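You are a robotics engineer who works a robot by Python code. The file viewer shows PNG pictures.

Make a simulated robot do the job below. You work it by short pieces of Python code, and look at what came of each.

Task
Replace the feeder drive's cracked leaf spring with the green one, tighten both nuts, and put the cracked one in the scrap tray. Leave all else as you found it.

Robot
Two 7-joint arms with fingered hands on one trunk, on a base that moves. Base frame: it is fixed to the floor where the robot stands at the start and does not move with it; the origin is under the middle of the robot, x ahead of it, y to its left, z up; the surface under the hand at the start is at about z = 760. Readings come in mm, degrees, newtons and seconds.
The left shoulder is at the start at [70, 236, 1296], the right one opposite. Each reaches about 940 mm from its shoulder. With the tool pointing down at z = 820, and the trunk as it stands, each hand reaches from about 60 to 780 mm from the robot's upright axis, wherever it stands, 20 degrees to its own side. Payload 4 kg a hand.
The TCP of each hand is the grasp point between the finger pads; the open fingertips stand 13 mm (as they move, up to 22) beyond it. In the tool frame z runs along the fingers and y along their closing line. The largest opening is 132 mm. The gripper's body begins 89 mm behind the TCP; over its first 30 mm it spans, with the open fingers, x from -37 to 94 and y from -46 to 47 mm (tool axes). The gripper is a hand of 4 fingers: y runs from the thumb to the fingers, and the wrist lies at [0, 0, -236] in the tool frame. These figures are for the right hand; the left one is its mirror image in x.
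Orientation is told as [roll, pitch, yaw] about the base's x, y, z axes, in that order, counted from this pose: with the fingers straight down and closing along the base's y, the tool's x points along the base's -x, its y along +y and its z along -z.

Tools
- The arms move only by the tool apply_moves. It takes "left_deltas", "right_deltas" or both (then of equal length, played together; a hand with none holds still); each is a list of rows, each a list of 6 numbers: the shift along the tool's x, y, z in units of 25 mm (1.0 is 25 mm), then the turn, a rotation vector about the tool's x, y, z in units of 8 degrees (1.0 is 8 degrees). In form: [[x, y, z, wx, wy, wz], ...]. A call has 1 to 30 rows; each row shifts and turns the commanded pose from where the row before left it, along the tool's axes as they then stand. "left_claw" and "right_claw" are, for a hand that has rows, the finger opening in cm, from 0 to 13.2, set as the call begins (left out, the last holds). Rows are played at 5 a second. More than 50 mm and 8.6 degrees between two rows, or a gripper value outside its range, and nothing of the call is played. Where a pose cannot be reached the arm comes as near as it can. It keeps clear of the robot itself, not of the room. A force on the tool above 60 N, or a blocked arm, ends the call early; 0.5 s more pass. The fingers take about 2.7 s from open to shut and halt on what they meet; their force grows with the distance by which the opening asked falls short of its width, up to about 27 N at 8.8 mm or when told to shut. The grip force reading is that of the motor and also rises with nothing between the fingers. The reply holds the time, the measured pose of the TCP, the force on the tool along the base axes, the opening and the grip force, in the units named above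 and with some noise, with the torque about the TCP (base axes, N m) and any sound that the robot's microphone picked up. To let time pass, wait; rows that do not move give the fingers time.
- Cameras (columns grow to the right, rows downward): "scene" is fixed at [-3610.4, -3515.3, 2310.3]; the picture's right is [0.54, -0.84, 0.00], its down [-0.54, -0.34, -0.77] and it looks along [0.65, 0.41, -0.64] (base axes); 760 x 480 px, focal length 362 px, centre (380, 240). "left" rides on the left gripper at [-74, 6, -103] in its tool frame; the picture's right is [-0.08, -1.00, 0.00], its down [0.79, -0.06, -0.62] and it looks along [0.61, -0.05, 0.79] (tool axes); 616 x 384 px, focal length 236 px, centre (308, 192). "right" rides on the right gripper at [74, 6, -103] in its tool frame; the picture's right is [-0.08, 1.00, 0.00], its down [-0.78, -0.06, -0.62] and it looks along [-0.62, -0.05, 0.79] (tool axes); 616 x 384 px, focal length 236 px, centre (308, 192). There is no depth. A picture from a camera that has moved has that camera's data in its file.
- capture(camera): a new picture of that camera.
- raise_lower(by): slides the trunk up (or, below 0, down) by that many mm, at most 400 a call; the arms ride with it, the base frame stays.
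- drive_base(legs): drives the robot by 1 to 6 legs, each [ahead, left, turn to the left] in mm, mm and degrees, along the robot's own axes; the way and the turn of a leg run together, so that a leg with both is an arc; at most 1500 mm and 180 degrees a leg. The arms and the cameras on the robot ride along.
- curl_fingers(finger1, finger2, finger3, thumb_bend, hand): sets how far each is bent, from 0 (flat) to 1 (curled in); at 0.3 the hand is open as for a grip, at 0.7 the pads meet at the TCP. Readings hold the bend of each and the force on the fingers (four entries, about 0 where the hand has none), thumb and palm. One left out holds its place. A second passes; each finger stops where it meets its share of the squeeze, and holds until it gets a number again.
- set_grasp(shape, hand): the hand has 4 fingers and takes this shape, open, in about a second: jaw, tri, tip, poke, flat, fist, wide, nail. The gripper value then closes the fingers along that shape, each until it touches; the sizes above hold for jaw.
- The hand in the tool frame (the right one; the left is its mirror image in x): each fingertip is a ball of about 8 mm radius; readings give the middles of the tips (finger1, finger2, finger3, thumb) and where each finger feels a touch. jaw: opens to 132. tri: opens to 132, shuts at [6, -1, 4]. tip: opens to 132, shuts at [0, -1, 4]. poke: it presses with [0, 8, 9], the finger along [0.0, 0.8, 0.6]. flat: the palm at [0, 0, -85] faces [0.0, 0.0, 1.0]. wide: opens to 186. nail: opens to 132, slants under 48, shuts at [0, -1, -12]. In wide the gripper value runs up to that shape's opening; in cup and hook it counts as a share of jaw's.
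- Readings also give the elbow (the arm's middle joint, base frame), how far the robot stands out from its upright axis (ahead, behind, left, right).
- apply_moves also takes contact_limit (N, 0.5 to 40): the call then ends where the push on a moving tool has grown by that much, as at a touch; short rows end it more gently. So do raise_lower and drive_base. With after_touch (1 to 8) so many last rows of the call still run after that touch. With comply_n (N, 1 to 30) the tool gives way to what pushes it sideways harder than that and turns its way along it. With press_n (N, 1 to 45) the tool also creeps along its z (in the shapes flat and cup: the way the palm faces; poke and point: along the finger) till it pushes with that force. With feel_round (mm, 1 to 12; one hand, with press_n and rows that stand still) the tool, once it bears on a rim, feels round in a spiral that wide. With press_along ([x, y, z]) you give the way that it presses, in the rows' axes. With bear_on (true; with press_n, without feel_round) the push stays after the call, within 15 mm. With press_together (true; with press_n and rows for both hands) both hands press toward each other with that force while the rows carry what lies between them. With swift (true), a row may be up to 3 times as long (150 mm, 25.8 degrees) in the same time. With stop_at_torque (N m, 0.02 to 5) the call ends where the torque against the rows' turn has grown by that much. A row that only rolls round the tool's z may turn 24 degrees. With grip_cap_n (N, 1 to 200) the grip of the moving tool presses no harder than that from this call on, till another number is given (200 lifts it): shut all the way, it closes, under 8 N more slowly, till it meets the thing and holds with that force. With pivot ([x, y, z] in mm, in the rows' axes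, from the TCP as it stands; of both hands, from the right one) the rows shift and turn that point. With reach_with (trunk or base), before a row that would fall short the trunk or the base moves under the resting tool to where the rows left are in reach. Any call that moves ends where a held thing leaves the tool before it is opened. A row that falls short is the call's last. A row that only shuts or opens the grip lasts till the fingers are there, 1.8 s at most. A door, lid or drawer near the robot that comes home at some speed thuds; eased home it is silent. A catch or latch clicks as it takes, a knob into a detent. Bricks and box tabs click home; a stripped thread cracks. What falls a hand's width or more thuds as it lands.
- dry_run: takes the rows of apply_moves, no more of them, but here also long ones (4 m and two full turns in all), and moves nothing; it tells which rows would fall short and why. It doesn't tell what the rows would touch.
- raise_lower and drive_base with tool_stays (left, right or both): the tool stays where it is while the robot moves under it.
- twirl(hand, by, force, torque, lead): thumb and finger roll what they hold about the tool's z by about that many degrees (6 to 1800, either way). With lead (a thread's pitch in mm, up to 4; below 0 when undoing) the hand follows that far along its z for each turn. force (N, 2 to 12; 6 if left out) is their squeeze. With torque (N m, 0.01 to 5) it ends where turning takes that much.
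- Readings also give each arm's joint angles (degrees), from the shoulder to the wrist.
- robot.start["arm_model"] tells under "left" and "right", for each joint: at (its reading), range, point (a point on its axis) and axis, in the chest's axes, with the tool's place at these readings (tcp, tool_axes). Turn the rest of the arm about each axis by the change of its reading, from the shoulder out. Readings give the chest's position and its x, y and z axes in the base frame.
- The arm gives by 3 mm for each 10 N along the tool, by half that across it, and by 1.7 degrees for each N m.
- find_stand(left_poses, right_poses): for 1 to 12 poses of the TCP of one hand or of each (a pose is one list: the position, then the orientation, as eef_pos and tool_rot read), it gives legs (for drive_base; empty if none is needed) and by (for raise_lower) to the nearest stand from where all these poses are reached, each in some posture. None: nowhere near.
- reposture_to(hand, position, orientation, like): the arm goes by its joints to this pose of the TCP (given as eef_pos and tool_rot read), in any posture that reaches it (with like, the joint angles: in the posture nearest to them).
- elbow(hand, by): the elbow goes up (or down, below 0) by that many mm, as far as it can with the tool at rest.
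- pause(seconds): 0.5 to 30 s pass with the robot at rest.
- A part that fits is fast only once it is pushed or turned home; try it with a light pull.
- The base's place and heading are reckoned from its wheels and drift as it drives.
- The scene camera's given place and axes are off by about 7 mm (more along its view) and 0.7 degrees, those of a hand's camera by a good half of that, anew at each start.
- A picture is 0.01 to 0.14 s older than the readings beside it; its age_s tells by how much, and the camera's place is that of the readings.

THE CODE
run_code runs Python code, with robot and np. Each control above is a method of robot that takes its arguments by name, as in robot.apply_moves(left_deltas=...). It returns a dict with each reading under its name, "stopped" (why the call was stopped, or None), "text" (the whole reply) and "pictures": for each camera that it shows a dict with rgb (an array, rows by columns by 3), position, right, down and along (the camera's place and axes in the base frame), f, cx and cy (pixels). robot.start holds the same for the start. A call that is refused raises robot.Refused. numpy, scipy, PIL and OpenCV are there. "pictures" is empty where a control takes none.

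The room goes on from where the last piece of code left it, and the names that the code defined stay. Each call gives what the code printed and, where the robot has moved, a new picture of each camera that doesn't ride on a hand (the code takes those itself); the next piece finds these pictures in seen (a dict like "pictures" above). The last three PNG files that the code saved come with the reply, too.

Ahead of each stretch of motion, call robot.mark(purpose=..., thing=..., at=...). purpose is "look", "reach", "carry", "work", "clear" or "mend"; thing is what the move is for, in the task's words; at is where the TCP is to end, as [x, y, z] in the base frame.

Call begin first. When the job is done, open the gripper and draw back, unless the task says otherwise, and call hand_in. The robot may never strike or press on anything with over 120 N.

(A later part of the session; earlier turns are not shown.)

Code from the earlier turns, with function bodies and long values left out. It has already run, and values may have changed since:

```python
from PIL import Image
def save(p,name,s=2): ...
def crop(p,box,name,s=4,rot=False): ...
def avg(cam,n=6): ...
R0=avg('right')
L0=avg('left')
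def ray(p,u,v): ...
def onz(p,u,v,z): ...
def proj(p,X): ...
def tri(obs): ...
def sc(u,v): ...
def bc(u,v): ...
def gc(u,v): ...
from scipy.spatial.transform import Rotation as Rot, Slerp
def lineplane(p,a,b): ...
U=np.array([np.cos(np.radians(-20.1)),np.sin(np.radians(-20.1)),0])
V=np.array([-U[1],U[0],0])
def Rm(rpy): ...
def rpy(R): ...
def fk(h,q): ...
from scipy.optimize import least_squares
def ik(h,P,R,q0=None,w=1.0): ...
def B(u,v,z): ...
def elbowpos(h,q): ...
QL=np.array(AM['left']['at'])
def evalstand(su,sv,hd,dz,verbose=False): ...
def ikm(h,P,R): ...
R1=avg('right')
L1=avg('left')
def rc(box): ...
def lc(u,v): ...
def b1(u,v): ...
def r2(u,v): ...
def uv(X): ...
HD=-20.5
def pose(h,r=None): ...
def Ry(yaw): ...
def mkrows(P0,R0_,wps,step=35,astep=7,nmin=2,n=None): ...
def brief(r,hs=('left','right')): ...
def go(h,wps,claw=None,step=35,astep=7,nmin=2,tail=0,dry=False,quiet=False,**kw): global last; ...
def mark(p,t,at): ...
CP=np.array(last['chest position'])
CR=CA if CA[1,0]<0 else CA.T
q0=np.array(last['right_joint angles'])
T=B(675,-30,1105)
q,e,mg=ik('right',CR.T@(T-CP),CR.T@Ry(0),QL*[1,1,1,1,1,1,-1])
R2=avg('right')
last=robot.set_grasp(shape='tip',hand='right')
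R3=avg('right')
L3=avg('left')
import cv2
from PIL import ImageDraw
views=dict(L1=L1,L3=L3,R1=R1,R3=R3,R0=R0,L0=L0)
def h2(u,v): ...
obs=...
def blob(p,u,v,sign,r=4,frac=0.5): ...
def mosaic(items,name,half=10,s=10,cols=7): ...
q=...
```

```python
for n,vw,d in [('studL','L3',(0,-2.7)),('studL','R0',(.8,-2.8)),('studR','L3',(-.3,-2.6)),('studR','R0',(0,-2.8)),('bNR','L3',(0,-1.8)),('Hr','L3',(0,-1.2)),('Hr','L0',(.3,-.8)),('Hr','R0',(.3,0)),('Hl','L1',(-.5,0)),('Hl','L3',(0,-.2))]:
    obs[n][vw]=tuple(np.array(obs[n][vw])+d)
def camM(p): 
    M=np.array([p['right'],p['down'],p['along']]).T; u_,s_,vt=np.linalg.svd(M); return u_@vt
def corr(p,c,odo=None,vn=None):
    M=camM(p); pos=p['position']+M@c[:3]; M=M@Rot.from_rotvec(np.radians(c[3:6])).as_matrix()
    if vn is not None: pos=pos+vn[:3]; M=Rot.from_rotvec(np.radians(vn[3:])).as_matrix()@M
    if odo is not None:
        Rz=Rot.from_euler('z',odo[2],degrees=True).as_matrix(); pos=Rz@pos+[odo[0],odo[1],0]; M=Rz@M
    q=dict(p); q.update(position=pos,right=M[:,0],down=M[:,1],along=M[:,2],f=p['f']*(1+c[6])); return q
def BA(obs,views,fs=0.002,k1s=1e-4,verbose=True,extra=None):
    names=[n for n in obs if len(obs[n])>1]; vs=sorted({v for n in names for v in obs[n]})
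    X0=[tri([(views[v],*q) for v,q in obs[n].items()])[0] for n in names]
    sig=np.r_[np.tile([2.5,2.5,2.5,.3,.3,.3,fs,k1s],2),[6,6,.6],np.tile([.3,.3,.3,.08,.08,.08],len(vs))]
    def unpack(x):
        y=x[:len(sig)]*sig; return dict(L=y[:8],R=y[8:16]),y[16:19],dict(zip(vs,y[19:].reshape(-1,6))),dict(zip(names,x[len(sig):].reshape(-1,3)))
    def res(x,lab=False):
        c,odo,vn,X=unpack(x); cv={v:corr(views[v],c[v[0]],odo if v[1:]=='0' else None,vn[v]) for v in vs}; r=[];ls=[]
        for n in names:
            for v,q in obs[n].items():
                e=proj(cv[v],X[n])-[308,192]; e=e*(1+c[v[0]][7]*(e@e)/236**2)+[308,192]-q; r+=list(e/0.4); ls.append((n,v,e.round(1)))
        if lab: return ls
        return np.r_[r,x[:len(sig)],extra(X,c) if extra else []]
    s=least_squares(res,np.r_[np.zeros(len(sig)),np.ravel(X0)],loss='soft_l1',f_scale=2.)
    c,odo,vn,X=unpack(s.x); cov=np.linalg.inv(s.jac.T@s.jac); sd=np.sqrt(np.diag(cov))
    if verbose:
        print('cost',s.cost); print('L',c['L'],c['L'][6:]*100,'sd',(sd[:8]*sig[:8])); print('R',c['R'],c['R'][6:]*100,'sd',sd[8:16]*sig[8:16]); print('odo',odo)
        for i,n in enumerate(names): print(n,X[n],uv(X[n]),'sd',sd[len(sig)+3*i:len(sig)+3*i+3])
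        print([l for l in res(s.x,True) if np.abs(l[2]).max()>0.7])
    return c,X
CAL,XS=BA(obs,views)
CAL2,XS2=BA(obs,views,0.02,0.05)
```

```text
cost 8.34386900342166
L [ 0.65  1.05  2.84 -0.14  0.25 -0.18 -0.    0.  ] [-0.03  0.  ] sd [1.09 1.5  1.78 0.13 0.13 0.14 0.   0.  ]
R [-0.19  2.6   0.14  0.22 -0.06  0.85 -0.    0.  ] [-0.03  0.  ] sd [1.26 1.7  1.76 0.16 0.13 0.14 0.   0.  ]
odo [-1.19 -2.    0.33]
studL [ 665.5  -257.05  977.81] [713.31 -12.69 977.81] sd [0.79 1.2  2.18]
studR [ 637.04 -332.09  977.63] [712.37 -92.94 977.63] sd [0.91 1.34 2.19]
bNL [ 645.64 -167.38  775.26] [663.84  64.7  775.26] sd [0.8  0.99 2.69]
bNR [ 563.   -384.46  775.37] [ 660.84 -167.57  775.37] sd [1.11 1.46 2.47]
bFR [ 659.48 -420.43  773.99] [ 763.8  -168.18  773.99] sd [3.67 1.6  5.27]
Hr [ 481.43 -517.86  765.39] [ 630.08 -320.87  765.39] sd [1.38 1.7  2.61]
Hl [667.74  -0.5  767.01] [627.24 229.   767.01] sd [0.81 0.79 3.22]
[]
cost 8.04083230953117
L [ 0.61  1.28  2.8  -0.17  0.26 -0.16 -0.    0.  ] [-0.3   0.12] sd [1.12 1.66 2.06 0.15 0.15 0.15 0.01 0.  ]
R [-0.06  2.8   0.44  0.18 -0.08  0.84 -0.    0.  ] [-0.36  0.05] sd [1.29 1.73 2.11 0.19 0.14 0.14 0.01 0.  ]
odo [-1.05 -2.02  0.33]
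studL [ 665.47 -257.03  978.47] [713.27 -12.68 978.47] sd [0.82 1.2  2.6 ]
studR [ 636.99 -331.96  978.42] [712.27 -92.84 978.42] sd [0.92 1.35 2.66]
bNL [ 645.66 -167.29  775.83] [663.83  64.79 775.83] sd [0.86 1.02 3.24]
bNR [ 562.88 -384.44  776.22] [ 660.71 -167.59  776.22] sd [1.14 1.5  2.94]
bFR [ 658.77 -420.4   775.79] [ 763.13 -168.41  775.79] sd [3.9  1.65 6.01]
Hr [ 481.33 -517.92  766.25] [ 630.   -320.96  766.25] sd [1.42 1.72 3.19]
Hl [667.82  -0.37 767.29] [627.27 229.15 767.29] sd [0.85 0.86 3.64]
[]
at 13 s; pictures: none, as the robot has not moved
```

```python
def cv_(p,h): return corr(p,CAL[h])
def ortho(p,C,half=16,s=14,gamma=0.55,hv=None,grid=5):
    hv=hv or half
    Wd=int(2*hv*s);Hh=int(2*half*s); yy,xx=np.mgrid[0:Hh,0:Wd]
    X=np.array(C)[None,None]+U*((half-(yy+.5)/s))[...,None]+V*((hv-(xx+.5)/s))[...,None]
    d=X-p['position']; a=d@p['along']; mu=p['cx']+p['f']*(d@p['right'])/a-.5; mv=p['cy']+p['f']*(d@p['down'])/a-.5
    im=cv2.remap(p['rgb'],mu.astype(np.float32),mv.astype(np.float32),cv2.INTER_CUBIC)
    im=Image.fromarray((255*(im/255.)**gamma).astype(np.uint8)); d=ImageDraw.Draw(im)
    for i in range(-int(hv//grid),int(hv//grid)+1):
        for j in range(-int(half//grid),int(half//grid)+1):
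            x=Wd/2+i*grid*s;y=Hh/2+j*grid*s; r=4 if i==j==0 else 1; d.ellipse([x-r,y-r,x+r,y+r],fill=(255,0,0))
    return im
def tile(ims,name,cols=3):
    w=max(i.width for i in ims);h=max(i.height for i in ims); o=Image.new('RGB',(w*min(cols,len(ims)),h*((len(ims)+cols-1)//cols)))
    for k,i in enumerate(ims): o.paste(i,((k%cols)*w,(k//cols)*h))
    o.save(name)
SL=XS['studL'].copy(); SR=XS['studR'].copy()
tile([ortho(cv_(p,h),S_+[0,0,0.5]) for S_ in (SL,SR) for p,h in ((L1,'L'),(R3,'R'),(R1,'R'))],'m.png')
mid=(SL+SR)/2
tile([ortho(cv_(p,h),[mid[0],mid[1],965],half=35,hv=70,s=5,gamma=.8) for p,h in ((L1,'L'),(R3,'R'),(R1,'R'),(L3,'L'))],'m2.png',2)
```

```text
at 13 s; pictures: m.png, m2.png
```

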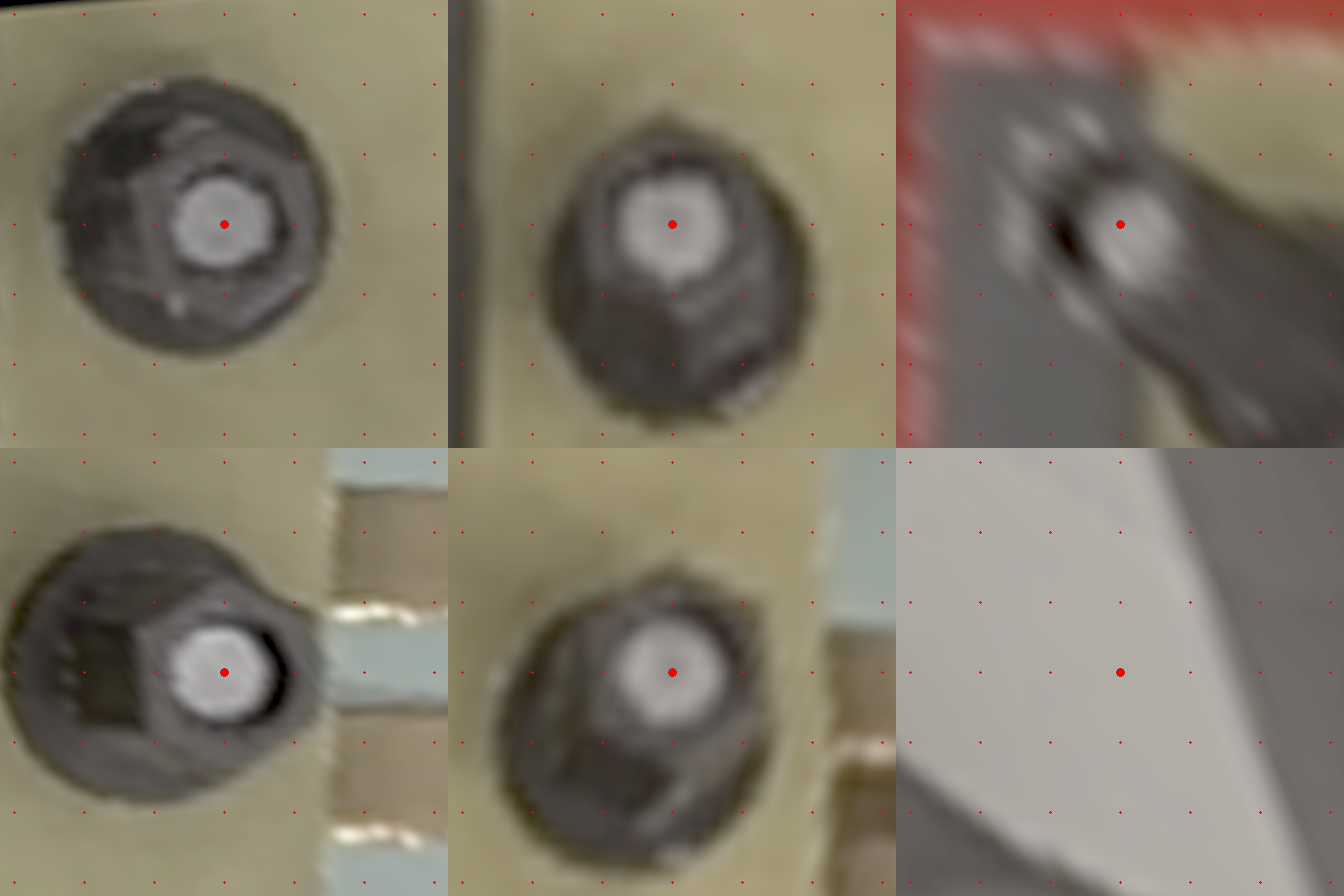

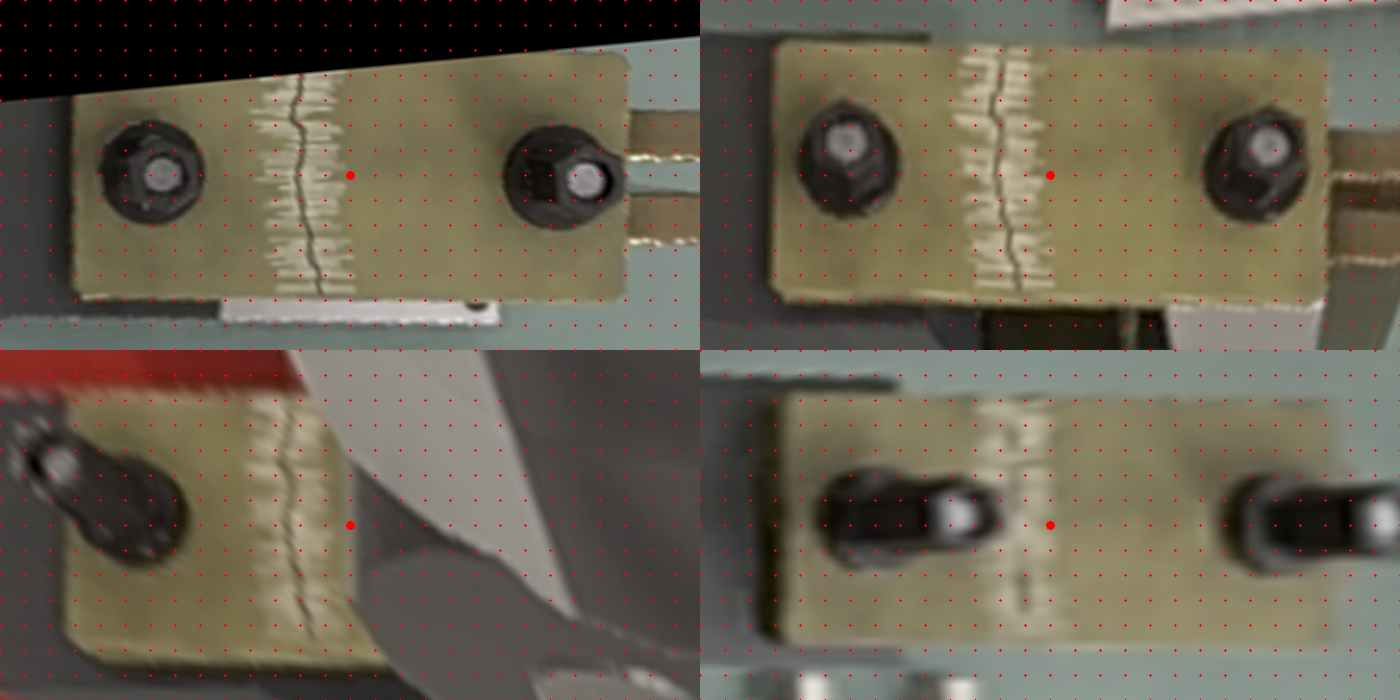

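```python
YN=4
T=np.array([SL[0],SL[1],1000.])
mark('reach','left nut',[SL[0],SL[1],981])
go('right',[(np.array([SL[0],SL[1],1040.]),Ry(YN)),(T,Ry(YN))],claw=2.5,step=14,tail=2)
R4=avg('right'); crop(R4,(0,0,616,384),'r.png',2,True)
L4=avg('left'); crop(L4,(250,230,370,370),'l.png',7,True)
crop(R4,(230,110,380,260),'r2.png',7,True)
r4=last
```

```text
t 16.7 stopped: None
right [665.0, -258.1, 1000.6] uv [ 713.2  -13.8 1000.6] [-0.6, 0.4, -16.4] F [-0.6, 0.2, 0.7] M [-0.03, 0.01, 0.0] gap 25.2 grip 0.0
   q [115.7, 8.5, -125.0, 91.2, -59.1, 24.8, 78.4] elbow [ 557. -233. 1430.] ff [0.0, 0.0, 0.0, 0.0, 0.0, 0.0] tips [[23.0, 101.4, -10.9], [-0.2, 19.8, 4.6], [-22.9, 102.7, -11.6], [0.8, -22.9, 3.1]]
  > left_mean force: [-0.09, -0.05, -0.34]
  > right_mean force: [-0.19, 0.19, 0.03]
  > right joints allow a turn about the tool's z of: [100.0, -260.0]
at 17 s; pictures: scene, r.png, l.png, r2.png
```

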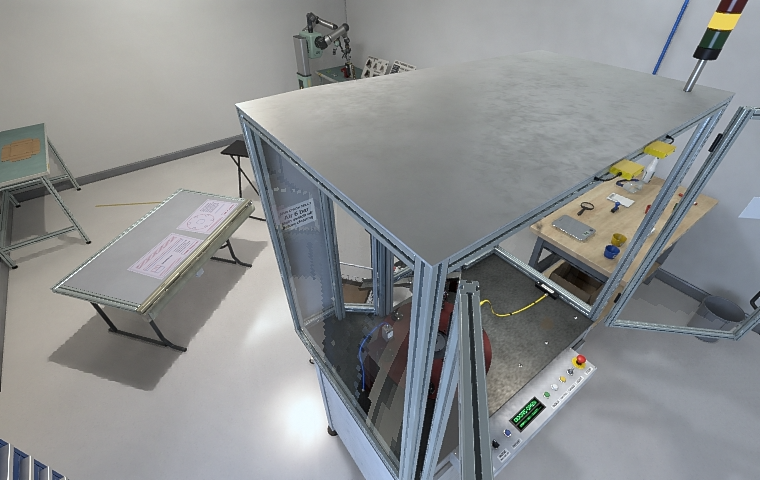

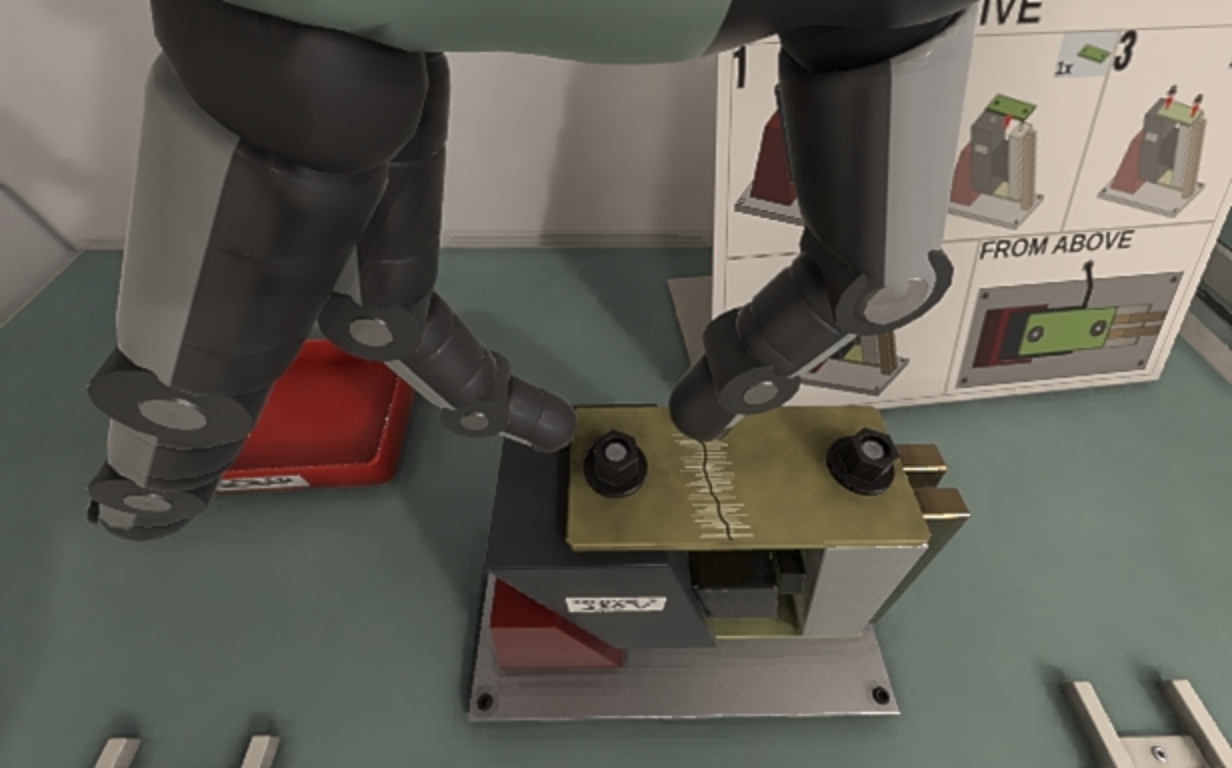

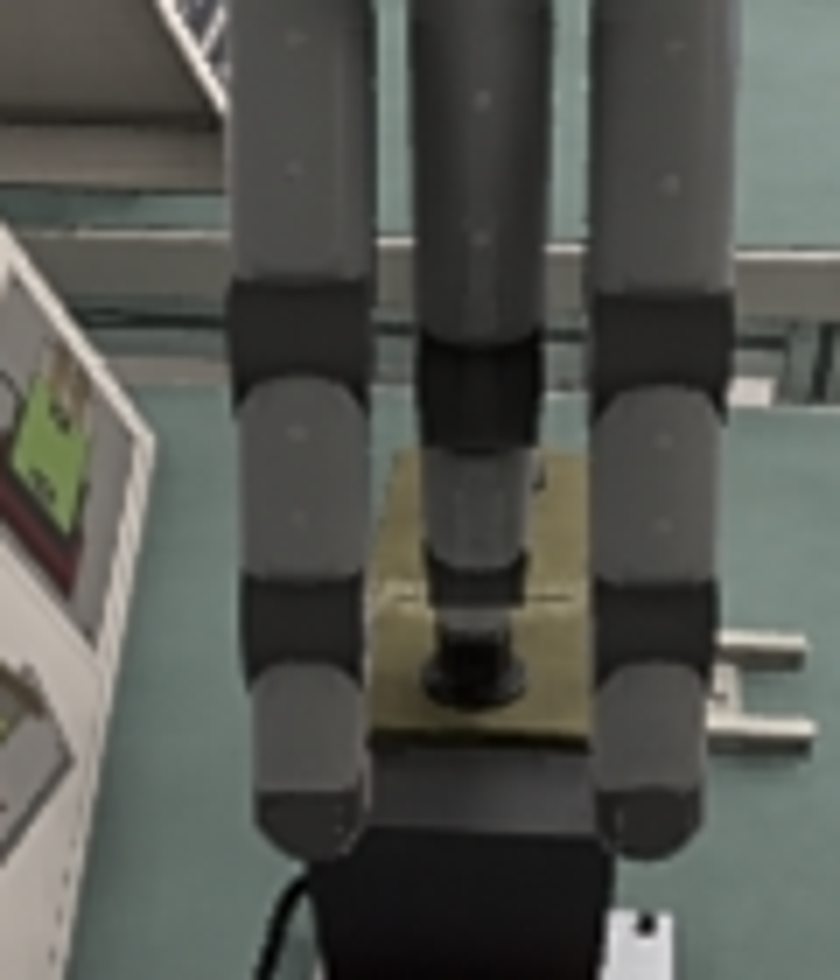

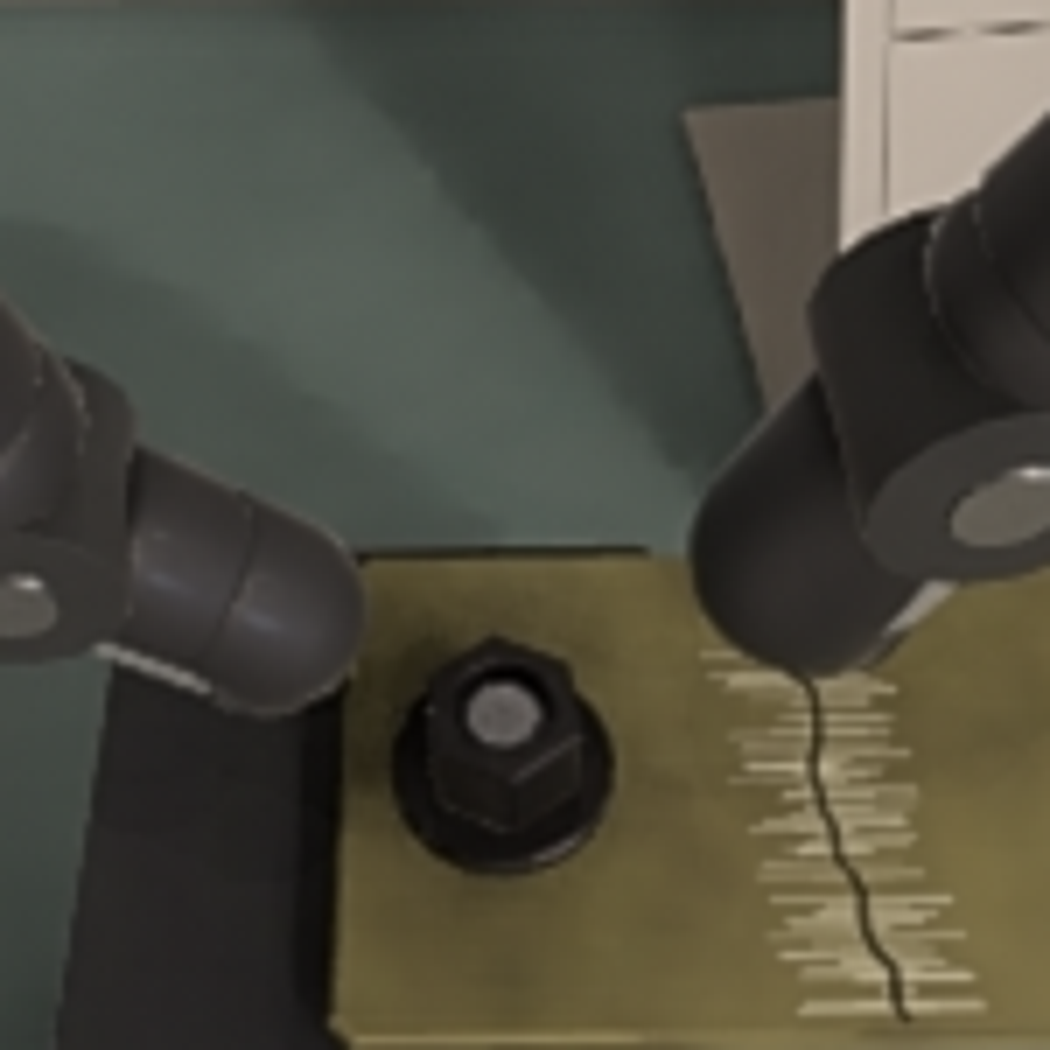

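```python
def c7(u,v): return (380-u/7,260-v/7)
def tipsW(r,h):
    P,R=pose(h,r); return [P+R@np.array(t) for t in r[h+'_fingertips']]
def overlay(p,box,pts,name,s=7,rot=True,gamma=0.7):
    x0,y0,x1,y1=box
    im=Image.fromarray((255*(p['rgb'][y0:y1,x0:x1]/255.)**gamma).astype(np.uint8)); im=im.resize((im.width*s,im.height*s),Image.BICUBIC); d=ImageDraw.Draw(im)
    for X,r in pts:
        q=(proj(p,X)-[x0,y0])*s; rr=r*p['f']/((np.array(X)-p['position'])@p['along'])*s
        d.ellipse([q[0]-rr,q[1]-rr,q[0]+rr,q[1]+rr],outline=(255,0,0)); d.ellipse([q[0]-1,q[1]-1,q[0]+1,q[1]+1],fill=(255,0,0))
    if rot: im=im.rotate(180)
    if name: im.save(name)
    return im
views['R4']=R4
obs['studL']['R4']=blob(R4,*c7(505,715),1,r=7)
obs['studR']['R4']=blob(R4,*r2(873,451),1,r=6.5)
obs['bNL']['R4']=blob(R4,*r2(485,702),-1,r=5)
obs['bNR']['R4']=blob(R4,*r2(881,695),-1,r=5)
obs['Hr']['R4']=r2(1159,753)
CAL,XS=BA(obs,views)
tw=tipsW(r4,'right')
overlay(cv_(R4,'R'),(230,110,380,260),[(tw[1],8),(tw[3],9),(XS['studL'],3.3)],'a.png')
overlay(cv_(L4,'L'),(250,230,370,370),[(t,8) for t in tw]+[(XS['studL'],3.3)],'b.png')
```

```text
cost 9.568414972694095
L [ 0.74  0.67  2.93 -0.15  0.27 -0.21 -0.    0.  ] [-0.03  0.  ] sd [1.05 1.46 1.77 0.12 0.13 0.13 0.   0.  ]
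R [-0.29  2.89 -0.03  0.24 -0.1   0.8   0.    0.  ] [0.02 0.  ] sd [1.08 1.52 1.69 0.13 0.11 0.13 0.   0.  ]
odo [-1.51 -1.77  0.31]
studL [ 665.67 -257.28  977.38] [713.54 -12.85 977.38] sd [0.77 1.13 2.1 ]
studR [ 637.24 -332.32  977.06] [712.63 -93.08 977.06] sd [0.87 1.25 2.1 ]
bNL [ 645.62 -167.48  774.32] [663.86  64.59 774.32] sd [0.78 0.95 2.5 ]
bNR [ 563.01 -384.84  774.53] [ 660.97 -167.92  774.53] sd [1.06 1.35 2.28]
bFR [ 659.4  -420.93  773.5 ] [ 763.9  -168.68  773.5 ] sd [3.64 1.49 5.2 ]
Hr [ 481.34 -518.59  764.49] [ 630.24 -321.59  764.49] sd [1.31 1.52 2.36]
Hl [667.7   -0.32 766.25] [627.14 229.16 766.25] sd [0.8  0.75 3.07]
[]
at 17 s; pictures: a.png, b.png
```

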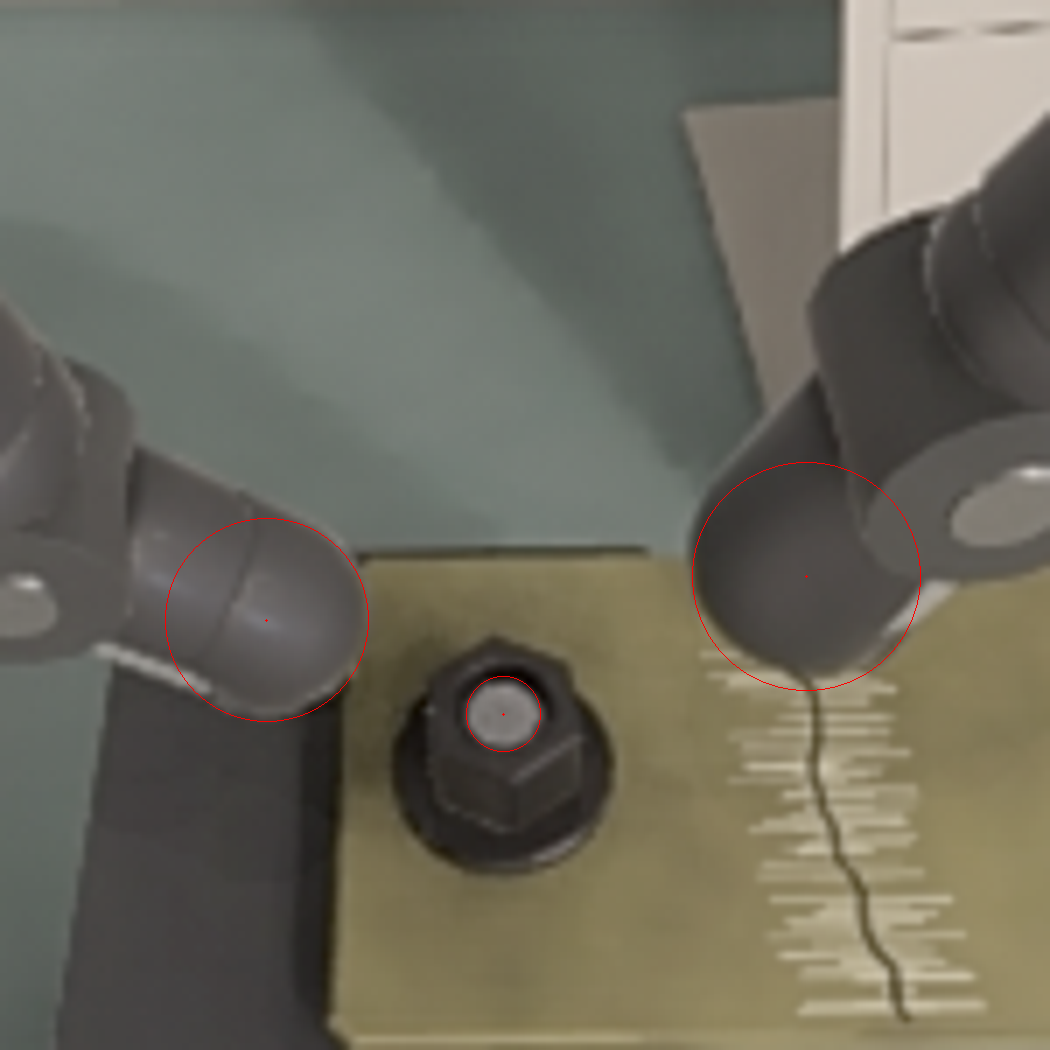

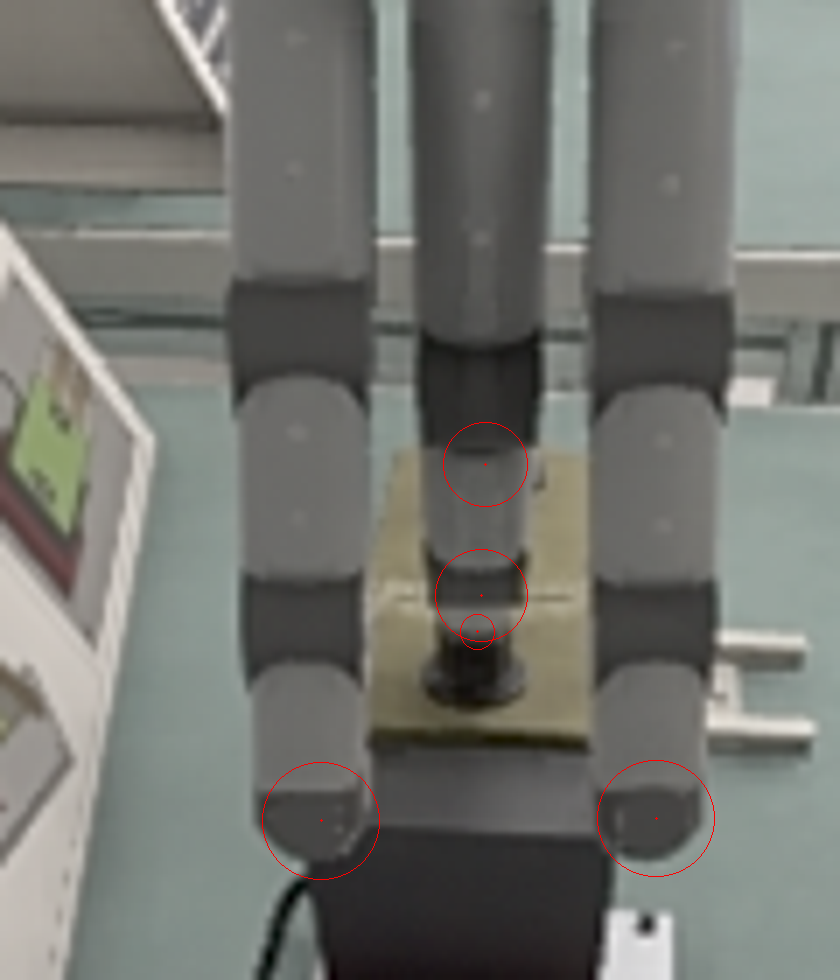

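```python
SL=XS['studL'].copy(); SR=XS['studR'].copy()
def over(S_,z,R,dy=1.0): 
    p=np.array(S_,float)+R[:,1]*dy; p[2]=z; return p
Rn=Ry(YN)
go('right',[(over(SL,986,Rn),Rn),(over(SL,974,Rn),Rn)],step=3,contact_limit=2.0)
R5=avg('right'); r5=last; tw=tipsW(r5,'right'); print(tw)
overlay(cv_(R5,'R'),(230,110,380,260),[(tw[1],8),(tw[3],9),(XS['studL'],3.3)],'a.png')
```

```text
t 19.4 stopped: stopped in row 11 (right hand): the force on the tool changed by as much as was asked; the commanded pose now lies on the row's line, as far along as the tool got
right [666.3, -256.3, 979.8] uv [713.8 -11.7 979.8] [0.2, -0.2, -16.4] F [0.1, 0.5, 0.9] M [0.01, 0.0, -0.01] gap 25.1 grip 0.0
   q [114.0, 8.2, -126.3, 91.4, -56.5, 22.6, 79.3] elbow [ 560. -231. 1418.] ff [0.0, 0.0, 0.0, 0.0, 0.3, 0.1] tips [[23.0, 101.4, -10.9], [0.5, 20.7, 5.3], [-23.4, 102.9, -13.6], [-0.6, -21.9, 3.1]]
  > right joints allow a turn about the tool's z of: [100.0, -260.0]
  > stopped in row 11 (right hand): the force on the tool changed by as much as was asked; the commanded pose now lies on the row's line, as far along as the tool got
[array([ 672.82, -152.56,  990.97]), array([ 671.69, -236.29,  974.57]), array([ 717.74, -164.23,  993.84]), array([ 660.71, -277.47,  976.63])]
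at 19 s; pictures: scene, a.png
```

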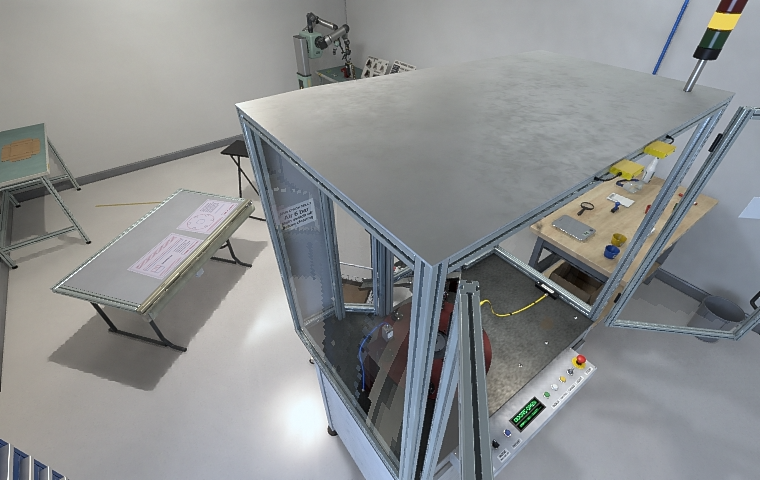

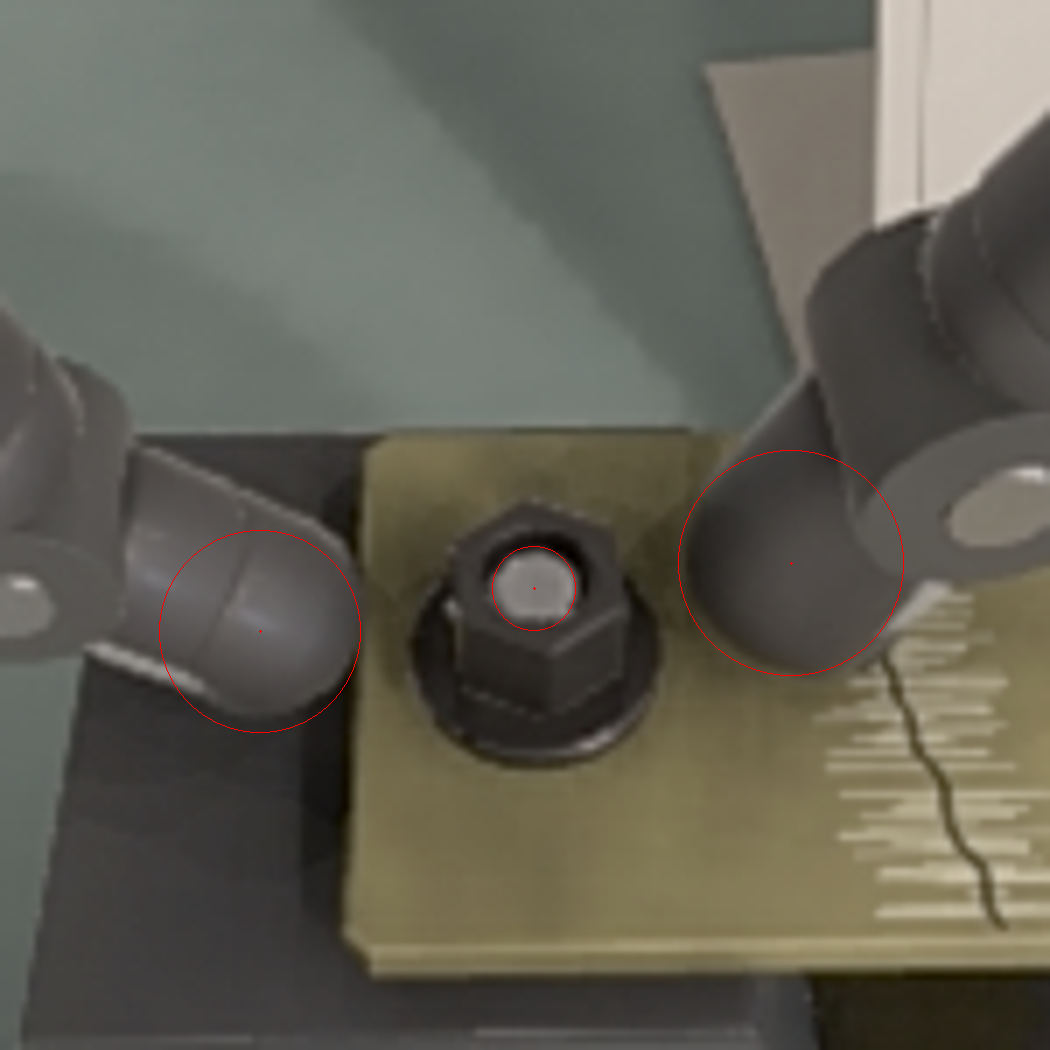

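```python
ZN=981.3
go('right',[(over(SL,ZN,Rn),Rn)],claw=1.8,nmin=2)
mark('work','left nut',over(SL,ZN+10,Rn))
last=robot.twirl(hand='right',by=-390,force=10,lead=-1.25); brief(last,('right',))
R6=avg('right'); r6=last; tw=tipsW(r6,'right')
overlay(cv_(R6,'R'),(250,130,360,240),[(XS['studL'],3.3)],'a.png',9)
```

```text
t 20.3 stopped: None
right [665.4, -256.5, 981.6] uv [713.  -12.2 981.6] [0.2, -0.1, -16.9] F [-0.3, 0.2, 0.0] M [0.02, 0.0, 0.0] gap 17.6 grip 0.1
   q [114.1, 8.4, -126.1, 91.6, -56.8, 22.6, 79.8] elbow [ 561. -237. 1419.] ff [0.0, 0.1, 0.0, 0.1, 0.1, 0.0] tips [[23.9, 99.0, -9.1], [0.6, 14.1, 4.5], [-22.2, 100.3, -10.8], [0.4, -18.6, 3.0]]
  > right joints allow a turn about the tool's z of: [100.0, -260.0]
t 60.7 stopped: the grip shut on nothing
right [654.9, -251.5, 991.1] uv [701.4 -11.1 991.1] [0.4, -0.5, 41.8] F [0.9, -1.1, -0.5] M [0.0, 0.0, -0.02] gap 1.9 grip 26.8
   q [113.5, 10.4, -122.5, 93.6, -60.1, 21.3, 21.0] elbow [ 560. -241. 1419.] ff [0.0, 0.0, 0.0, 0.1, 0.0, 0.0] tips [[23.2, 78.0, 3.6], [0.1, -4.4, 3.0], [-23.2, 78.1, 4.4], [0.4, -15.4, 2.0]]
  > left_mean force: [0.04, 0.05, 0.05]
  > right_mean force: [0.68, -1.2, 0.27]
  > fingers rolled: -156.0
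  > strokes: 4
at 61 s; pictures: scene, a.png
```

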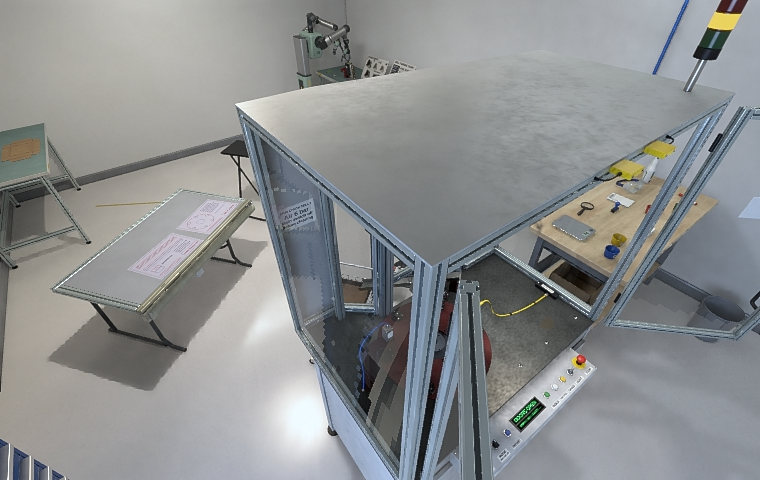

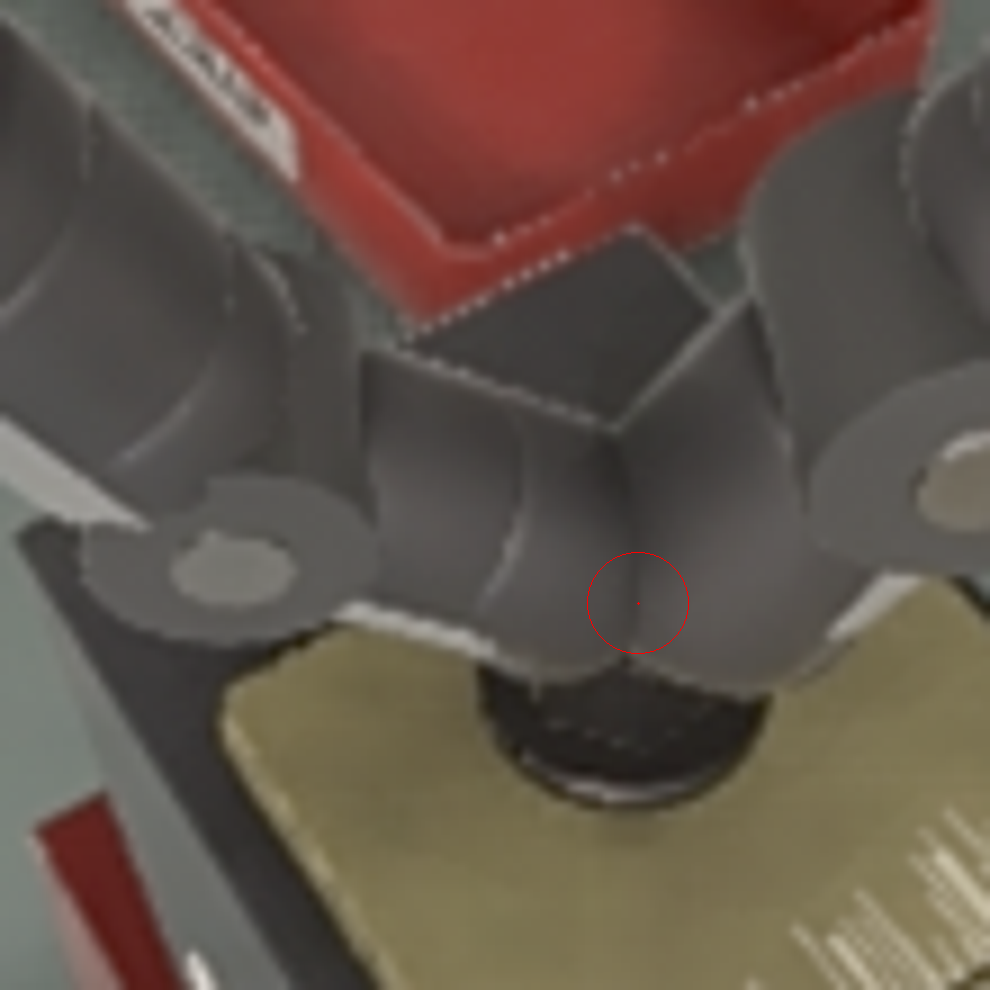

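```python
print(last['text'])
L6=avg('left'); crop(L6,(250,230,370,370),'l.png',7,True)
crop(R6,(0,0,616,384),'r.png',2,True)
print(tipsW(r6,'right'))
```

```text
time_s: 60.7
left_eef_pos: [730.2, -51.8, 1050.1]
left_tool_rot: [0.1, 0.1, 69.5]
left_contact_force: [0.0, 0.0, 0.2]
left_mean force: [0.04, 0.05, 0.05]
left_moment: [0.0, -0.05, 0.02]
left_finger_gap: 131.9
left_grip_force: 0.1
left_shape: jaw
left_bend: [0.3, 0.3, 0.3, 0.3]
left_finger forces: [0.1, 0.0, 0.0, 0.1, 0.0, 0.0]
left_fingertips: [[-23.4, 74.1, 4.7], [0.2, 74.2, 5.3], [23.3, 74.3, 5.8], [-0.6, -76.2, 3.7]]
left_joint angles: [120.9, 28.8, -122.5, 101.2, -68.5, 22.9, -21.9]
left_elbow: [620.6, 209.4, 1444.0]
right_eef_pos: [654.9, -251.5, 991.1]
right_tool_rot: [0.4, -0.5, 41.8]
right_contact_force: [0.9, -1.1, -0.5]
right_mean force: [0.68, -1.2, 0.27]
right_moment: [0.0, 0.0, -0.02]
right_finger_gap: 1.9
right_grip_force: 26.8
right_shape: tip
right_bend: [0.26, 0.75, 0.27, 0.66]
right_finger forces: [0.0, 0.0, 0.0, 0.1, 0.0, 0.0]
right_fingertips: [[23.2, 78.0, 3.6], [0.1, -4.4, 3.0], [-23.2, 78.1, 4.4], [0.4, -15.4, 2.0]]
right_joint angles: [113.5, 10.4, -122.5, 93.6, -60.1, 21.3, 21.0]
right_elbow: [443.1, -419.3, 1418.7]
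trunk travel left (down, up): [-774.0, 166.0]
robot x, y, heading: [160.7, -33.8, -19.5]
stands out: [630.0, 288.0, 460.0, 345.0]
chest position: [166.3, -32.7, 1295.0]
chest axes: [[0.9424, -0.3345, -0.0043], [0.3345, 0.9424, -0.0003], [0.0041, -0.0011, 1.0]]
fingers rolled: -156.0
strokes: 4
stopped: the grip shut on nothing
[array([ 585.62, -208.78,  987.84]), array([ 657.76, -254.81,  988.07]), array([ 620.14, -177.77,  987.45]), array([ 664.87, -263.22,  988.99])]
at 61 s; pictures: l.png, r.png
```

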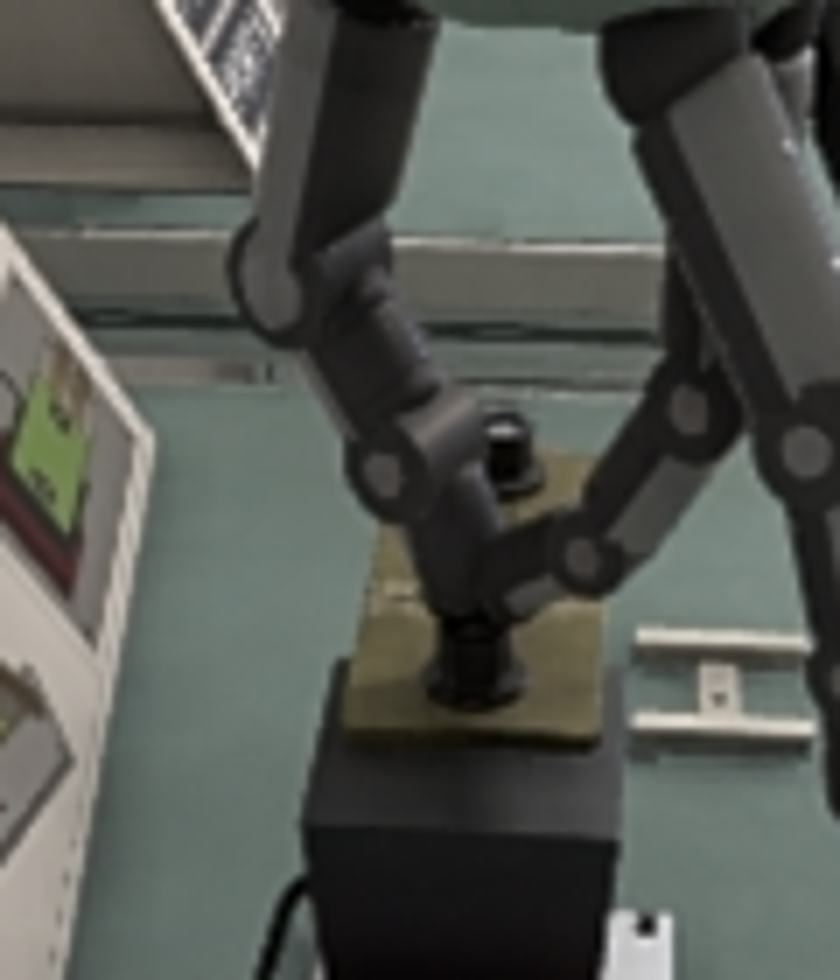

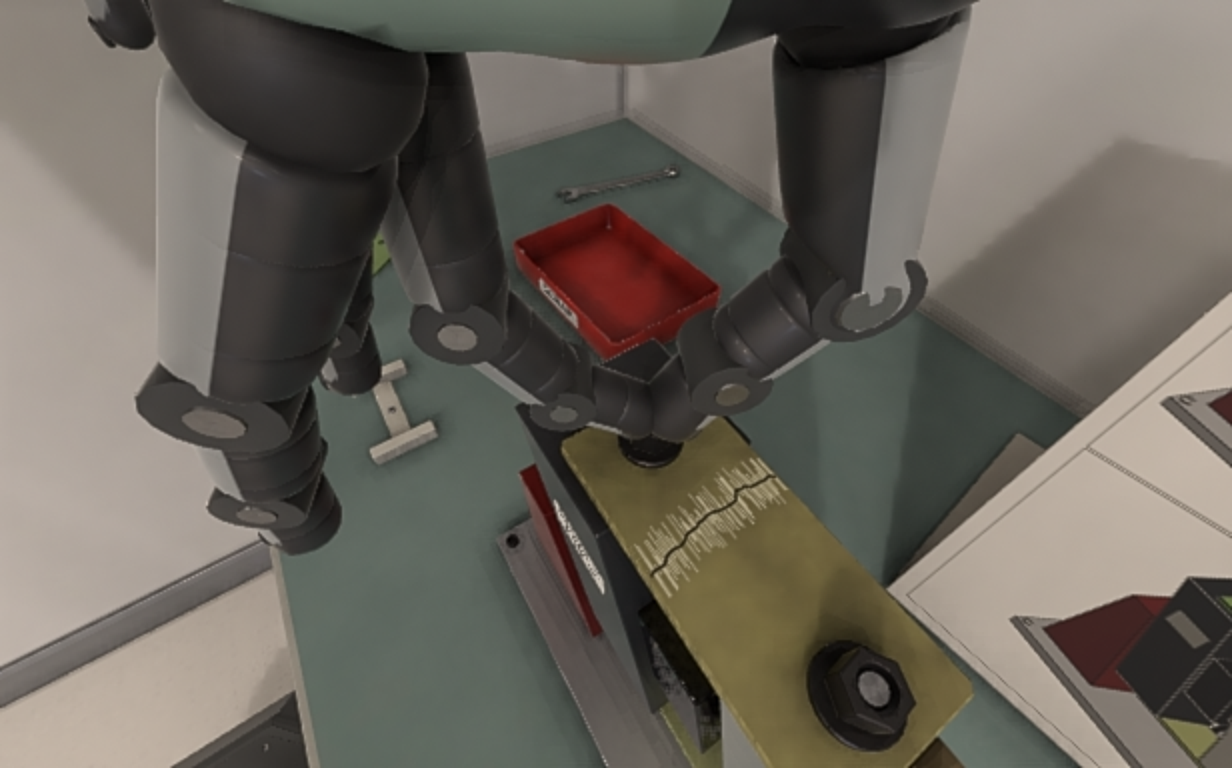

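```python
R_=Ry(4)
mark('mend','left nut',over(SL,992,R_))
go('right',[(over(SL,992,R_),R_)],claw=2.2,astep=8,tail=1)
print(last['right_bend'])
R7=avg('right'); r7=last
a=overlay(cv_(R7,'R'),(270,140,340,210),[(XS['studL'],3.3)],None,9,gamma=.55)
b=overlay(cv_(R5,'R'),(270,140,340,210),[(XS['studL'],3.3)],None,9,gamma=.55)
tile([a,b,ortho(cv_(R7,'R'),SL+[0,0,1.5],s=19),ortho(cv_(R5,'R'),SL+[0,0,1.5],s=19)],'a.png',2)
```

```text
t 63.1 stopped: None
right [668.5, -257.2, 990.9] uv [716.2 -11.8 990.9] [0.1, -0.3, -17.0] F [-0.6, -0.4, 1.1] M [-0.03, 0.03, 0.03] gap 22.6 grip 0.1
   q [107.4, 12.0, -114.2, 88.9, -69.7, 17.0, 73.8] elbow [ 571. -250. 1384.] ff [0.1, 0.0, 0.0, 0.0, 0.0, 0.0] tips [[22.8, 102.2, -12.1], [0.1, 19.1, 5.1], [-23.2, 102.3, -11.4], [-0.2, -20.1, 3.5]]
  > right joints allow a turn about the tool's z of: [100.0, -260.0]
[0.01, 0.64, 0.01, 0.63]
at 63 s; pictures: scene, a.png
```

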